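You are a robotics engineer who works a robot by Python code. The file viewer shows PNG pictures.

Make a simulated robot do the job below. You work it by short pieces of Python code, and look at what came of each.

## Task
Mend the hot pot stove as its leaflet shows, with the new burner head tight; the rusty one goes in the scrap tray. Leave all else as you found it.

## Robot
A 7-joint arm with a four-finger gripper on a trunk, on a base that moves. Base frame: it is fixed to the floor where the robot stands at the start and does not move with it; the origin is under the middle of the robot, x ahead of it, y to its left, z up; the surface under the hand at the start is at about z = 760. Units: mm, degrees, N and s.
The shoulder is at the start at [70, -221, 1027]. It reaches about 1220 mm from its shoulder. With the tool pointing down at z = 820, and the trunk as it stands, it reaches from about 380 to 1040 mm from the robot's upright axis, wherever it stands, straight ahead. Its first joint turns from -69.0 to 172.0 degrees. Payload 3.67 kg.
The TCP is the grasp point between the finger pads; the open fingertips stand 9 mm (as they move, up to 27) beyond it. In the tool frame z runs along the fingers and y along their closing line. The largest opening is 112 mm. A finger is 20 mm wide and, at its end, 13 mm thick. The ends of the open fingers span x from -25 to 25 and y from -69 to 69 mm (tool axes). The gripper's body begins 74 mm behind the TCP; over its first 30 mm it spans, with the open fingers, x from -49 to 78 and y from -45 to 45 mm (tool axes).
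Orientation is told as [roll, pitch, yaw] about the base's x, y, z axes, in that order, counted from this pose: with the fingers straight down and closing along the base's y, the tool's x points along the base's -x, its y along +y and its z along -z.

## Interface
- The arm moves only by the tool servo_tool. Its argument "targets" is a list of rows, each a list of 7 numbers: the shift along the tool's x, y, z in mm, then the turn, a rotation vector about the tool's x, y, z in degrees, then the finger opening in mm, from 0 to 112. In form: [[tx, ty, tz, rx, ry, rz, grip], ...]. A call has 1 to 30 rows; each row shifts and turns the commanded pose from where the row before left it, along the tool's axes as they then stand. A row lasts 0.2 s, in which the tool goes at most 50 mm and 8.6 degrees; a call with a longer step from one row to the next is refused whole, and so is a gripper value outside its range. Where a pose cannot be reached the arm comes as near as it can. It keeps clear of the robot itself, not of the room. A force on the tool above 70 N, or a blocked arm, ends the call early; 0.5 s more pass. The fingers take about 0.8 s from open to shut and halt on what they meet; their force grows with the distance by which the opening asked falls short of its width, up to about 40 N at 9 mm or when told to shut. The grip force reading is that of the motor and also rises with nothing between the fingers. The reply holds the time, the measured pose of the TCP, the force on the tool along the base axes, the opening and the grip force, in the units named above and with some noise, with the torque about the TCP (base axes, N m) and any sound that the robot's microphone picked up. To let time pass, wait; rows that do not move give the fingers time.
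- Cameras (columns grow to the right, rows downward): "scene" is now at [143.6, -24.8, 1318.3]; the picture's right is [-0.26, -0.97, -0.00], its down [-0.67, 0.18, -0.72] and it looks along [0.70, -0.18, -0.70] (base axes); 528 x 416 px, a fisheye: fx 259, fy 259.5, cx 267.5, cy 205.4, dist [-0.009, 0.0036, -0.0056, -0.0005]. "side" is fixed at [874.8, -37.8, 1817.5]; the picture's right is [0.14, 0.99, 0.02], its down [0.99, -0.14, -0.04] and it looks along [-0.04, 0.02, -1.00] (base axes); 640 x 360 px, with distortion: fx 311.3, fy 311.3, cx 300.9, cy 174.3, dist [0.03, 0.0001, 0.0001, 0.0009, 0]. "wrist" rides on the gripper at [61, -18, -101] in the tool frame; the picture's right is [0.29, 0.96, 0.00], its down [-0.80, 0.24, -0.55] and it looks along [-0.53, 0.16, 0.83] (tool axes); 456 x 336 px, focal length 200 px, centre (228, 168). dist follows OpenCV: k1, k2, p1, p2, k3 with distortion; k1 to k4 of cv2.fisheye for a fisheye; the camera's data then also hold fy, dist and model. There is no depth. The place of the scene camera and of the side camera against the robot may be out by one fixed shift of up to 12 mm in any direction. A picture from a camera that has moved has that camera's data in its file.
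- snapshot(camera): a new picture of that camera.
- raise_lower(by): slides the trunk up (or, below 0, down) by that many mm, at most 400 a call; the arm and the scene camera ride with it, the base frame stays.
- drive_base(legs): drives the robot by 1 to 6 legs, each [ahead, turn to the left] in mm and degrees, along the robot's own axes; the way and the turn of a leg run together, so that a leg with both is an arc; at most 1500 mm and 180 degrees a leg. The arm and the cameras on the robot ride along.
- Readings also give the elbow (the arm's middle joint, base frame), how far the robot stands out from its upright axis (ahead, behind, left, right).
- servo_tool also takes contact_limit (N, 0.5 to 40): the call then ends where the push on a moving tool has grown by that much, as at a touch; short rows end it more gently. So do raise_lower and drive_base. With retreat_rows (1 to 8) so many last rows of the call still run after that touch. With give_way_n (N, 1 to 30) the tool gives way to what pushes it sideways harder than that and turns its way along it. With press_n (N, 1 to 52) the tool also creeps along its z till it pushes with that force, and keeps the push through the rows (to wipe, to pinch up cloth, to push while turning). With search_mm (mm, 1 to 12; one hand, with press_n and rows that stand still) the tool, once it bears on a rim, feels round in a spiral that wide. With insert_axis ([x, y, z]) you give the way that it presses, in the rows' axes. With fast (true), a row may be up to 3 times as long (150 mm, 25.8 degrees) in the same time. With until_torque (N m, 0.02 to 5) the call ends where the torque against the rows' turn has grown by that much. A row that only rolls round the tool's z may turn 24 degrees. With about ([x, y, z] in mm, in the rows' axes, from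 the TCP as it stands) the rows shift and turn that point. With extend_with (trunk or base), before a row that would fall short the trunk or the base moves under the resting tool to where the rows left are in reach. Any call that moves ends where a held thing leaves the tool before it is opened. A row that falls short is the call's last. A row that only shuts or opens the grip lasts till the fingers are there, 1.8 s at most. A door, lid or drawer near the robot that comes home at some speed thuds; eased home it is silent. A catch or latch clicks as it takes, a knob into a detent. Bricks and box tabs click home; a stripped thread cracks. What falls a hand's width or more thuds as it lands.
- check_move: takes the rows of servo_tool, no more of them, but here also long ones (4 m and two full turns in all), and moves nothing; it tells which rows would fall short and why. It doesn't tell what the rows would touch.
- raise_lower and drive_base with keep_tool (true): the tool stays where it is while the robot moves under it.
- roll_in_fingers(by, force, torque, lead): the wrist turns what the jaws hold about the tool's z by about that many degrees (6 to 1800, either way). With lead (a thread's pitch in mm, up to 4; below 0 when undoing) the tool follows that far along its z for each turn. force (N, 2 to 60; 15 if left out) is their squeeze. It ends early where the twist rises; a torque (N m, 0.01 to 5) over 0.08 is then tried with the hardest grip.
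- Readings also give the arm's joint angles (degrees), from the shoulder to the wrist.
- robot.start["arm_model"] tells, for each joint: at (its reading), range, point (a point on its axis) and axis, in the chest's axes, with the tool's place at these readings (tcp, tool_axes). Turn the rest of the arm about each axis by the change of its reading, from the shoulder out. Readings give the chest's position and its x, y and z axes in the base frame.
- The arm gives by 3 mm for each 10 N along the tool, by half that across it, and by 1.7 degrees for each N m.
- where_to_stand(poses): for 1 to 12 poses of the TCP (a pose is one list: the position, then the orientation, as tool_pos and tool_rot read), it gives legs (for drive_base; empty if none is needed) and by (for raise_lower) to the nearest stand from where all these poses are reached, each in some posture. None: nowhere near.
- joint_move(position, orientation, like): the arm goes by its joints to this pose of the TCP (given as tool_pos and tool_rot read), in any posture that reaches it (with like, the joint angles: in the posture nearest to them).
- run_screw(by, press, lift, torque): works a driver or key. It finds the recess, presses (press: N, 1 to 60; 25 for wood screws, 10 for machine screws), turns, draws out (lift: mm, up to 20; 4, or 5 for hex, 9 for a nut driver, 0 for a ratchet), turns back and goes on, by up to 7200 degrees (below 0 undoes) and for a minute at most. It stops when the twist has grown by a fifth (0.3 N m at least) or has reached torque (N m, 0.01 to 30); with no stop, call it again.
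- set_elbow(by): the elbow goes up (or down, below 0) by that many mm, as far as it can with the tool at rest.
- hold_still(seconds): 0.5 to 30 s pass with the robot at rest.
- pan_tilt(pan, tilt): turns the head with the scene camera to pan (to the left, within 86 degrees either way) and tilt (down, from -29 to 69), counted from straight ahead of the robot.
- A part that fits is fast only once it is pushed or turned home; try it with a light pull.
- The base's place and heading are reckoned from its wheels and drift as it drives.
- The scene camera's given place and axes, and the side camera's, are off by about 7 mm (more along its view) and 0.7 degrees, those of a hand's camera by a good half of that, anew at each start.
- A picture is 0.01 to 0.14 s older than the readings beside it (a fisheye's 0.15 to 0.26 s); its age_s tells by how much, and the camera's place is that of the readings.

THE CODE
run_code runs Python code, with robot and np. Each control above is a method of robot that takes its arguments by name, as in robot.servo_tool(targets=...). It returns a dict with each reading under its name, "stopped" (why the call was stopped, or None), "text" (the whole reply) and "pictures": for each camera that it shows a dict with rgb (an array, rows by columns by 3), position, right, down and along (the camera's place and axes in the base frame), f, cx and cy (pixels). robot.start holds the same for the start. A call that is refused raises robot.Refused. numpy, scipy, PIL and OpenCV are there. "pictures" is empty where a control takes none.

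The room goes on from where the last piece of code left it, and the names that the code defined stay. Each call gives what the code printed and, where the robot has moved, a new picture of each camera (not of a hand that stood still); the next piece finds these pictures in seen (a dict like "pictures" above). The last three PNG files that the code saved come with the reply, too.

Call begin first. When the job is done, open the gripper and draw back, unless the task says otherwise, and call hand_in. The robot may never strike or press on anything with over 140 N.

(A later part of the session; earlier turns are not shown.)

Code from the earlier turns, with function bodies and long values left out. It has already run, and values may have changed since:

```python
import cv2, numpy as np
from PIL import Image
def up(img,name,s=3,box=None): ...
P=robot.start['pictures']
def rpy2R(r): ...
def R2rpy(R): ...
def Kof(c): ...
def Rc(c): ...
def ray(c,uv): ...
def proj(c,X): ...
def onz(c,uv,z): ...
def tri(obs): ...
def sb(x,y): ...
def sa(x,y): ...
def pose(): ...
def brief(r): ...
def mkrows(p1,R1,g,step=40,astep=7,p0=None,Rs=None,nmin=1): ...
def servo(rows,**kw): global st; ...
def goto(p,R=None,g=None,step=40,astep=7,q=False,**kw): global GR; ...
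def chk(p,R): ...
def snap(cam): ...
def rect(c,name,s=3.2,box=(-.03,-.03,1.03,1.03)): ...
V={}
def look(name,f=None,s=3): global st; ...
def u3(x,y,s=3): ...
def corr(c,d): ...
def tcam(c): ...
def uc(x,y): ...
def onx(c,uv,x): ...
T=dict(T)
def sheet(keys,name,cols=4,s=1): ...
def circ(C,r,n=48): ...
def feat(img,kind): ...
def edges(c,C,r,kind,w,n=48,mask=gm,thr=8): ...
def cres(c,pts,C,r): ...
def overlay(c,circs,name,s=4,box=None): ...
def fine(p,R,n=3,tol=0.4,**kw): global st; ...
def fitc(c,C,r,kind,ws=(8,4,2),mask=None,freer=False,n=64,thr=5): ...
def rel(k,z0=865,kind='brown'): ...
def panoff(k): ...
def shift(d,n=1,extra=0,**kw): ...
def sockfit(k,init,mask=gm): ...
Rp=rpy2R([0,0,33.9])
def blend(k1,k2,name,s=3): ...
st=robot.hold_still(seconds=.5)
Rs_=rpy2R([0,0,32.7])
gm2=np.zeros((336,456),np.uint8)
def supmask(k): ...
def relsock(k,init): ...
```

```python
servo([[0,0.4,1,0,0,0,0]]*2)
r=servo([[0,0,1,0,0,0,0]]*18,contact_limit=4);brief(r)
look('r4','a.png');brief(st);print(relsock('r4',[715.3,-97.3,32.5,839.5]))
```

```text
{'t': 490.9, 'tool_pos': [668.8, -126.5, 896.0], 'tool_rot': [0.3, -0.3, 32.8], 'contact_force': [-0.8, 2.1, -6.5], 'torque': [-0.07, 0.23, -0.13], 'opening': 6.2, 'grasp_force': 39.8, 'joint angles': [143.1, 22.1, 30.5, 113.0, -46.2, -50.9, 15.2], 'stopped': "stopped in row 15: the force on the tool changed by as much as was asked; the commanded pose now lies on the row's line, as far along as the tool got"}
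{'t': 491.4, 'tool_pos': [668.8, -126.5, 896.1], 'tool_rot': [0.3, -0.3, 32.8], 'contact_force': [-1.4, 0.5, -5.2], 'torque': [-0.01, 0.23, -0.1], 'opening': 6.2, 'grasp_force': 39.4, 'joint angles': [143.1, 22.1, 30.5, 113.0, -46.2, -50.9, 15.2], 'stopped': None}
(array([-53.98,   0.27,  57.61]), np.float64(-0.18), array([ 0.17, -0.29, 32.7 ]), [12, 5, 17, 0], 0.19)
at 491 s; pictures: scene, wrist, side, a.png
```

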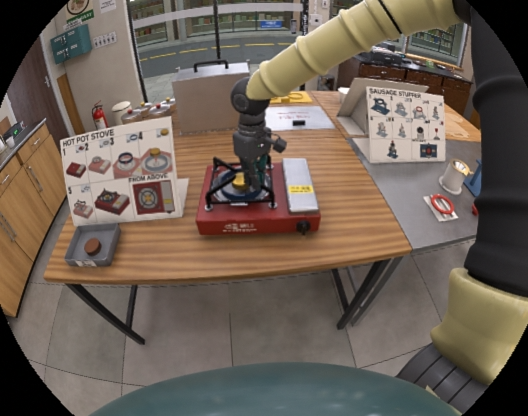

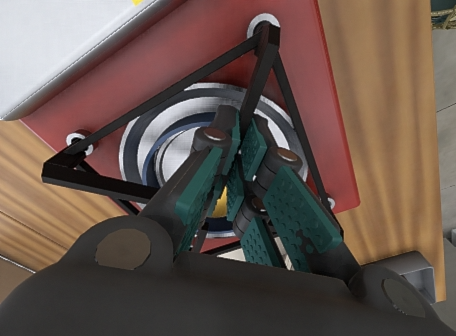

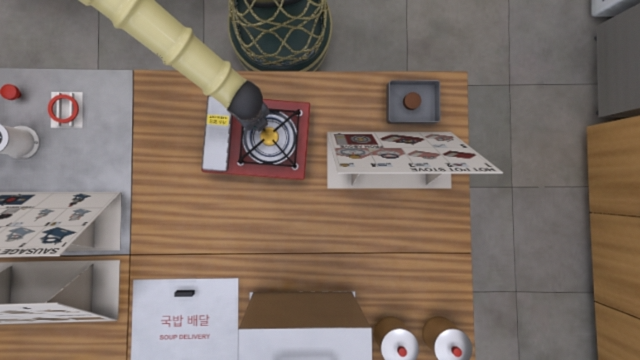

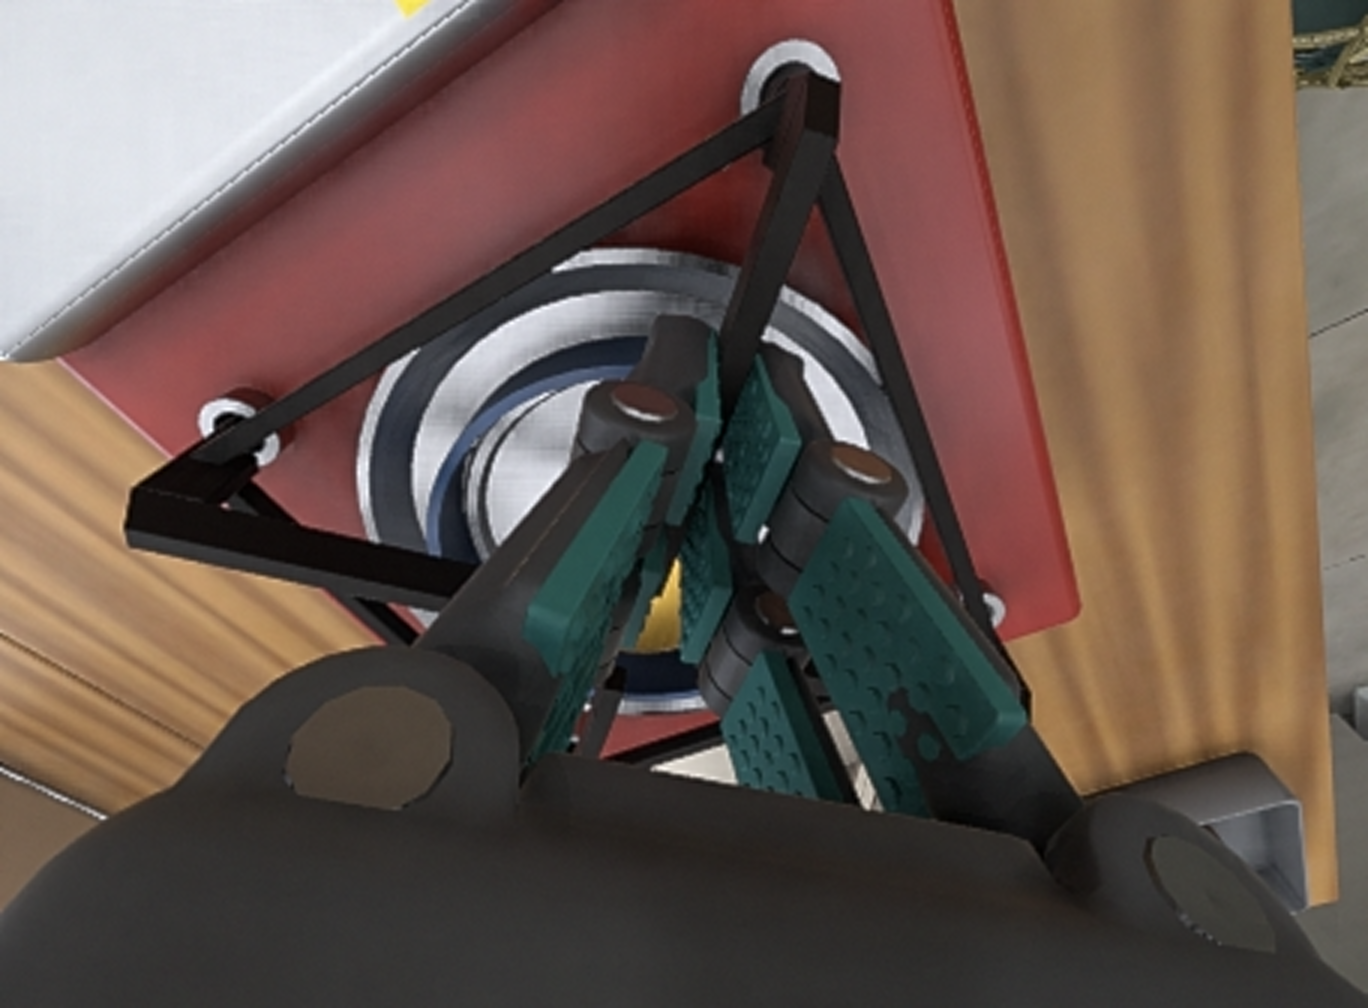

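```python
r=servo([[0,0,0.5,0,0,0,0]]*2+[[0,0,0,0,0,0,0]]*2);brief(r)
servo([[0,0,0,0,0,0,10],[0,0,0,0,0,0,22]]);GR=22
st=robot.hold_still(seconds=.5);brief(st)
p,R=pose();goto([p[0],p[1],960],R,step=8,q=True)
GR=112
goto([690,-95,1010],[0,10,-10],q=True);look('z1','a.png')
goto([590,-75,965],[0,-10,-10],q=True)
goto([590,-75,915],[0,-35,-10],q=True);look('z2','b.png')
goto([600,-85,990],[0,-10,-10],q=True)
goto([717,-97,1000],[0,0,30],q=True)
goto([760,-105,985],[0,0,100],q=True)
goto([790,-112,970],[0,0,168],q=True);look('z3','c.png');brief(st)
```

```text
{'t': 492.2, 'tool_pos': [668.8, -126.2, 895.6], 'tool_rot': [0.1, -0.4, 32.7], 'contact_force': [-1.3, -0.5, -4.7], 'torque': [-0.07, 0.15, -0.06], 'opening': 6.2, 'grasp_force': 39.7, 'joint angles': [143.1, 22.0, 30.4, 113.1, -46.3, -50.7, 15.4], 'stopped': None}
{'t': 493.6, 'tool_pos': [669.3, -126.2, 897.0], 'tool_rot': [-0.1, -0.3, 32.6], 'contact_force': [0.5, -1.1, -0.1], 'torque': [-0.01, -0.02, -0.02], 'opening': 21.8, 'grasp_force': 0.1, 'joint angles': [143.1, 21.8, 30.4, 113.1, -46.3, -50.8, 15.5], 'stopped': None}
{'t': 512.3, 'tool_pos': [790.3, -109.2, 968.2], 'tool_rot': [0.2, -0.2, 167.6], 'contact_force': [0.2, -0.2, 0.1], 'torque': [0.0, 0.0, 0.0], 'opening': 112.1, 'grasp_force': 0.2, 'joint angles': [115.2, 33.6, 72.1, 92.0, -69.2, -86.4, -113.1], 'stopped': None}
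at 512 s; pictures: scene, wrist, side, a.png, b.png, c.png
```

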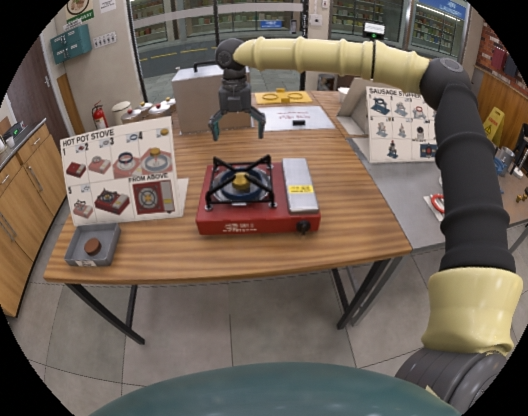

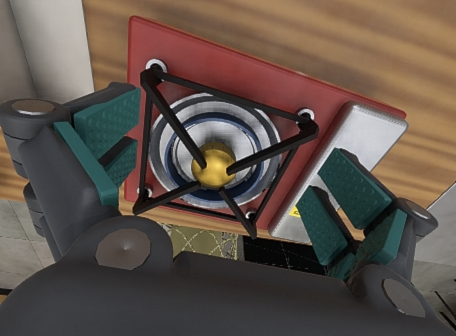

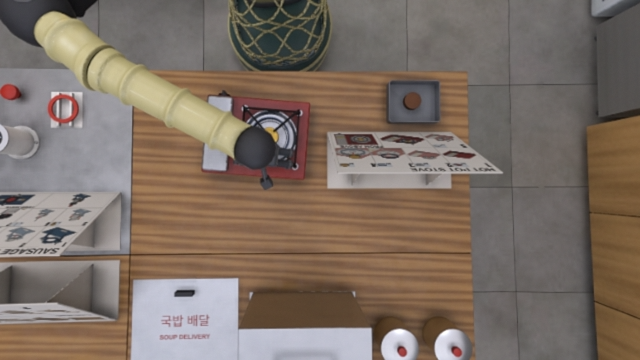

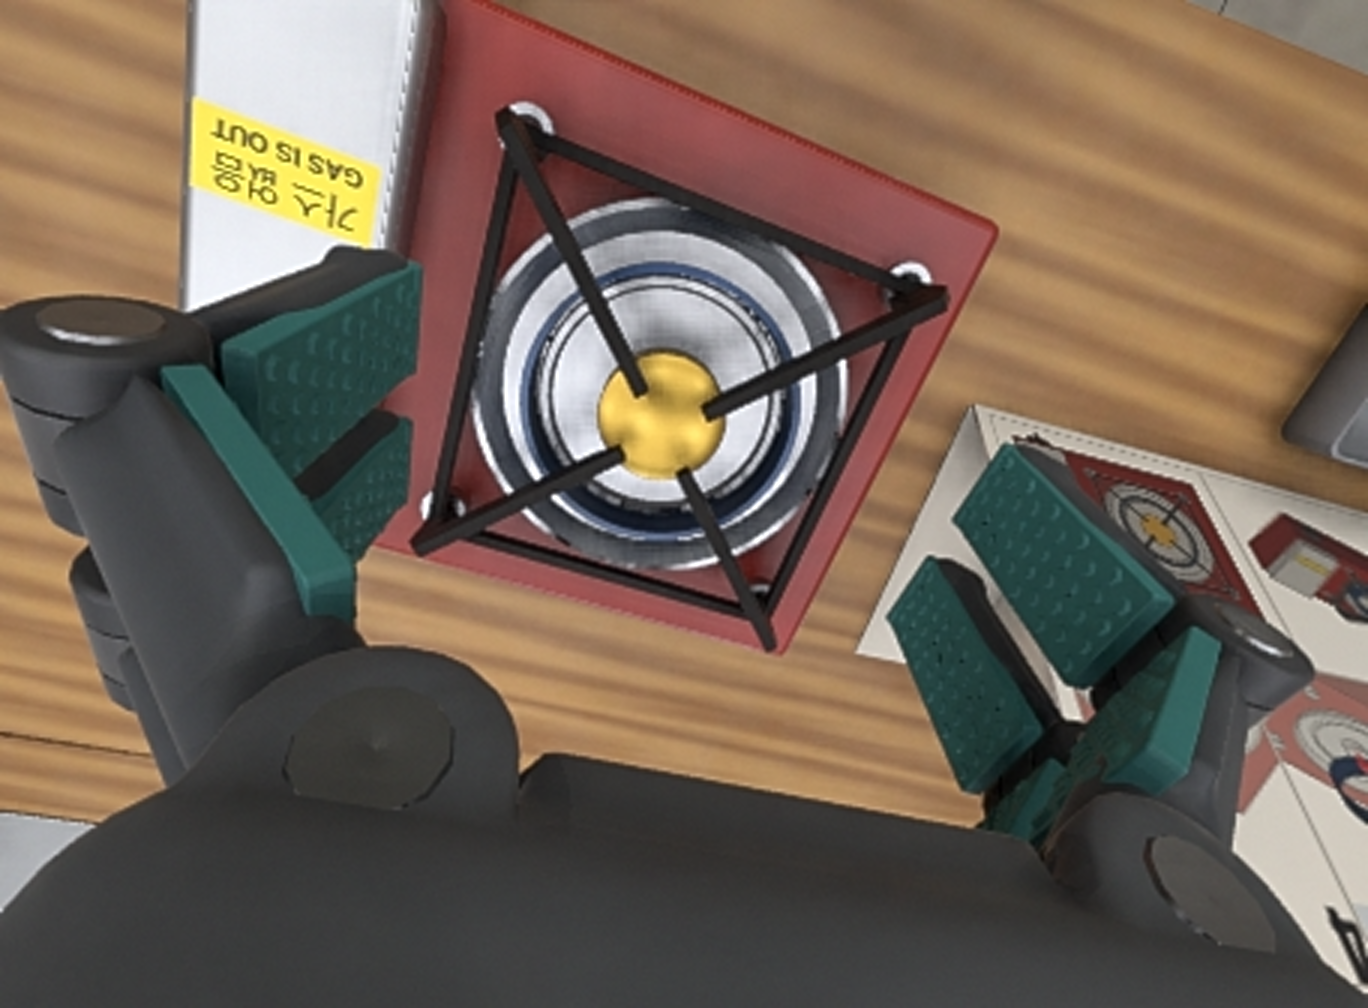

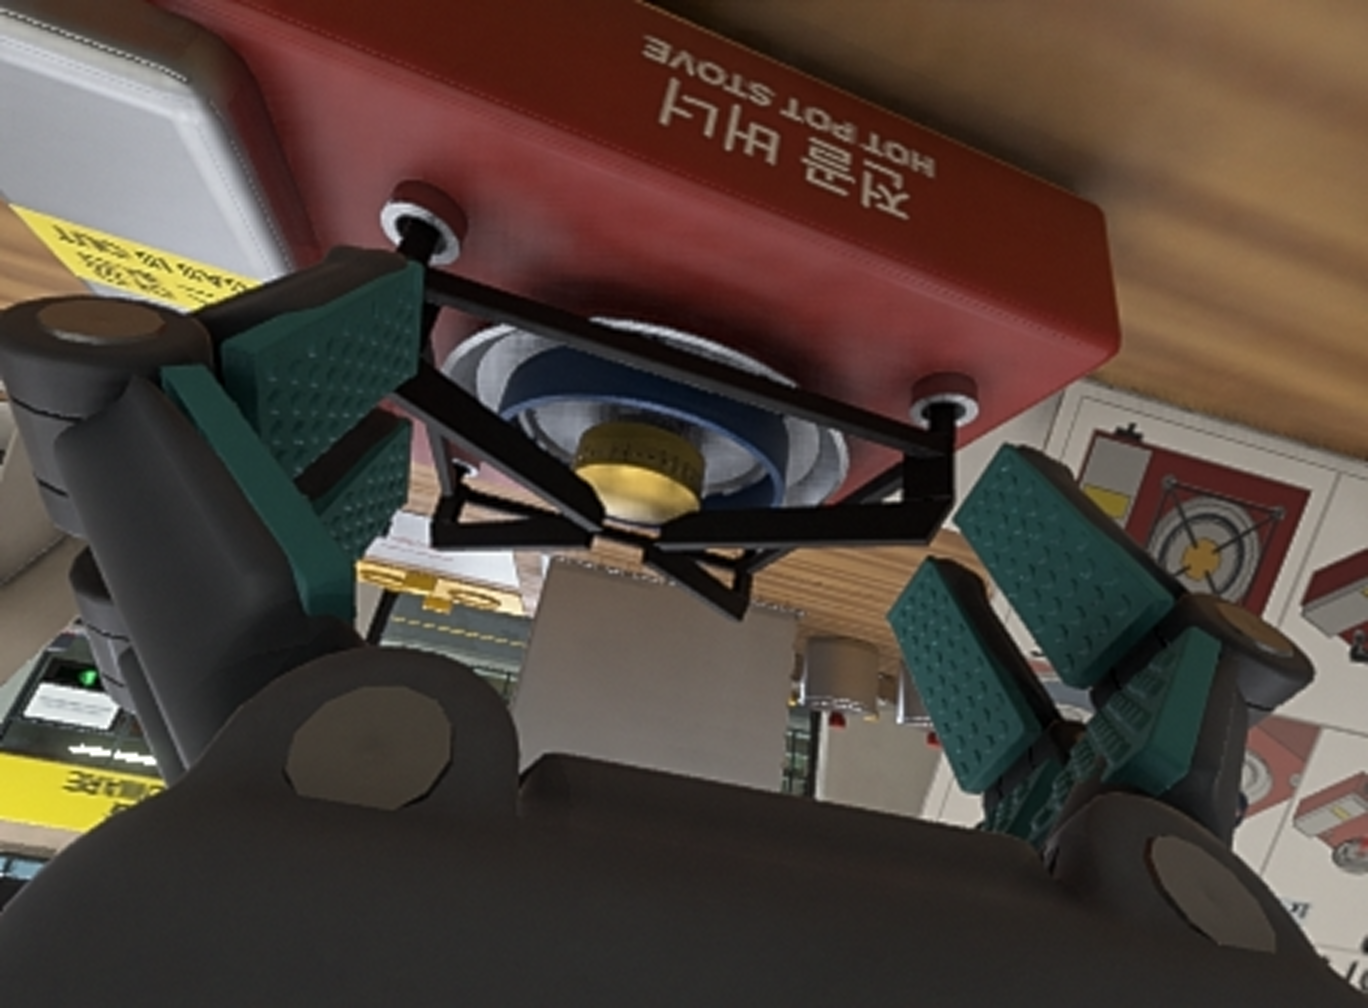

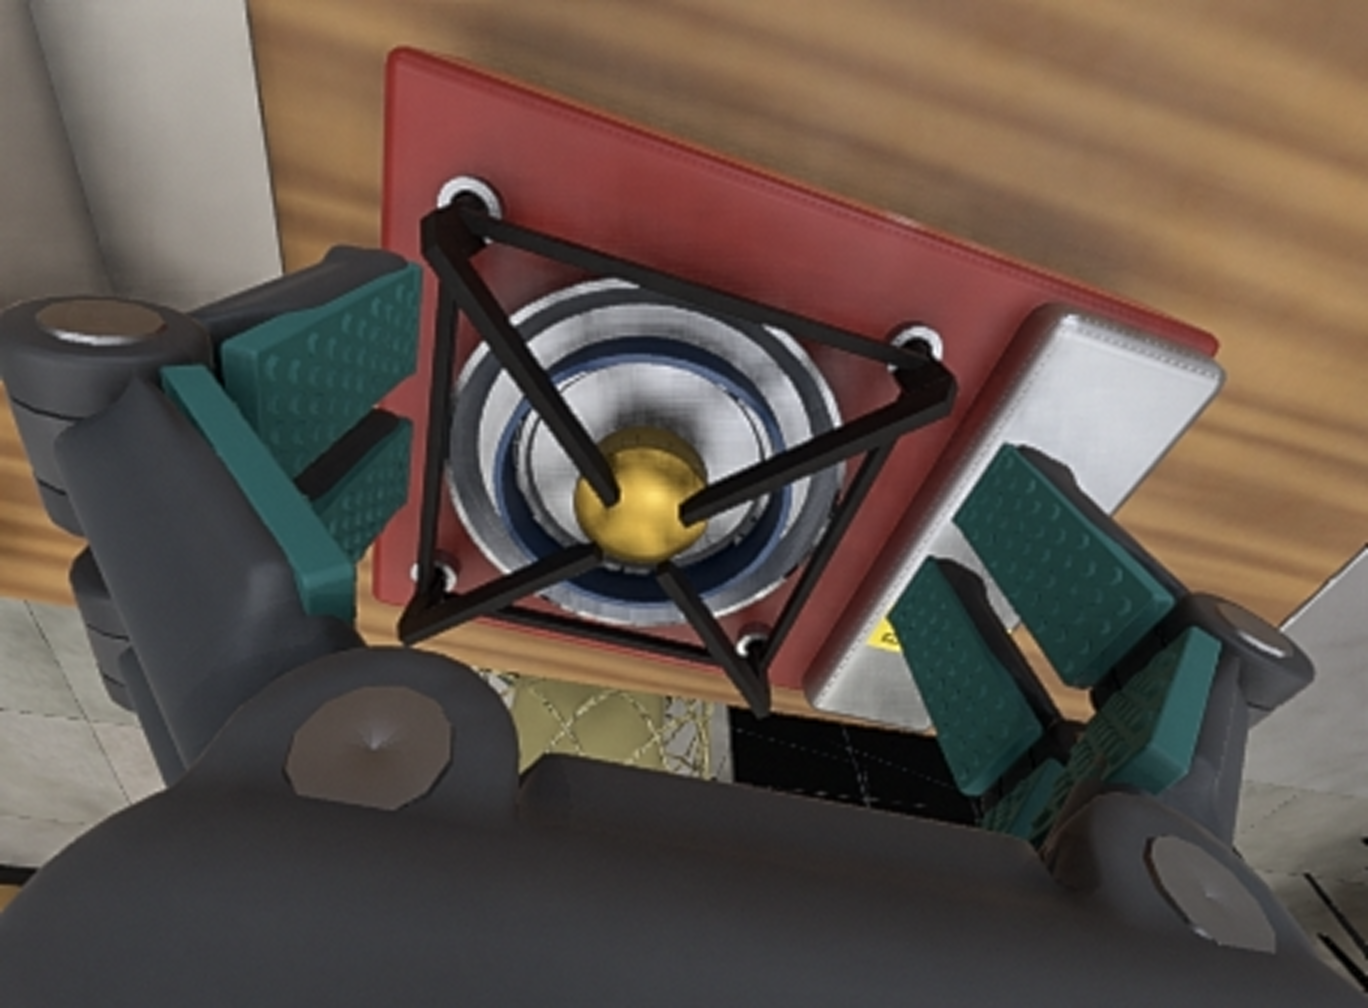

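```python
goto([717,-97,1030],[0,0,90],q=True)
goto([620,-60,1040],[0,0,0],q=True)
goto([520,60,1030],[0,0,0])
st=robot.hold_still(seconds=1)
s=snap('side')
Image.fromarray(np.vstack([cv2.resize(x['rgb'][40:360,0:560],None,fx=2,fy=2,interpolation=cv2.INTER_CUBIC) for x in [P['side'],s]])).save('a.png')
```

```text
{'t': 519.3, 'tool_pos': [518.9, 59.6, 1026.5], 'tool_rot': [-0.3, 0.3, 0.4], 'contact_force': [0.5, -0.2, -0.2], 'torque': [-0.01, 0.0, -0.02], 'opening': 112.1, 'grasp_force': 0.0, 'joint angles': [145.1, 18.9, 59.4, 118.4, -43.7, -65.3, 73.5], 'stopped': None}
at 520 s; pictures: scene, wrist, side, a.png
```

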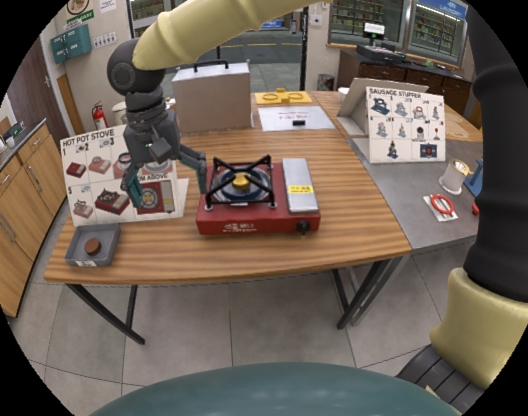

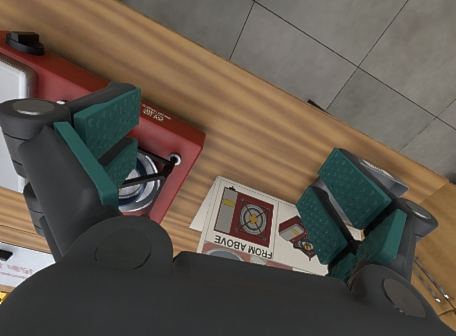

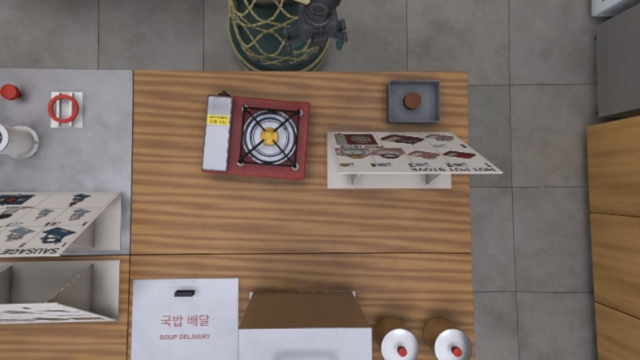

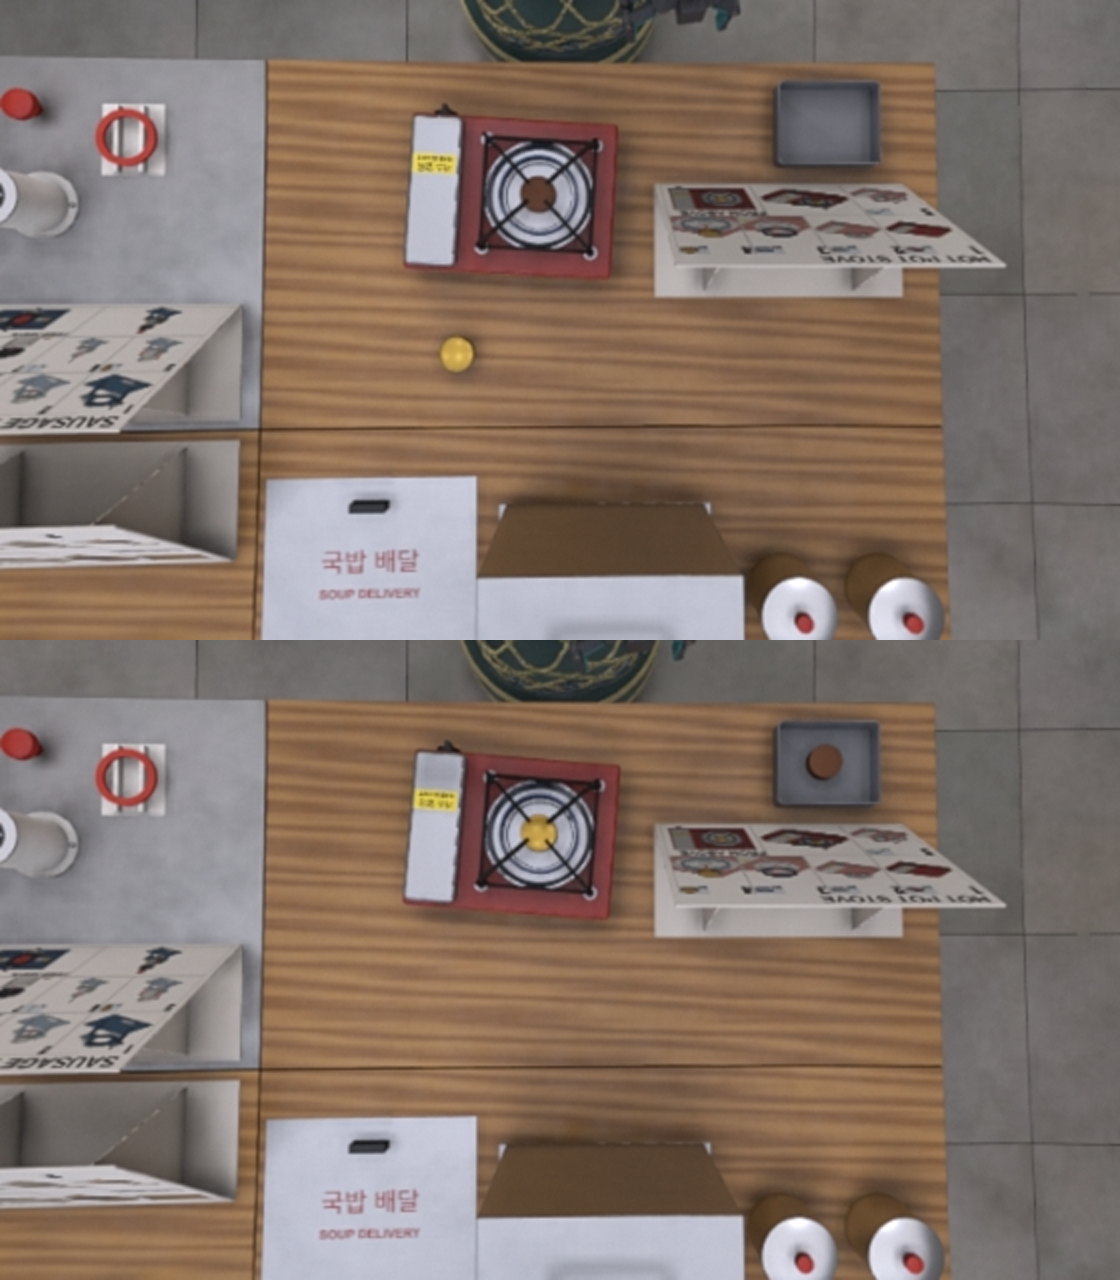

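Request:
hand_in()

```text
Handed in.
```

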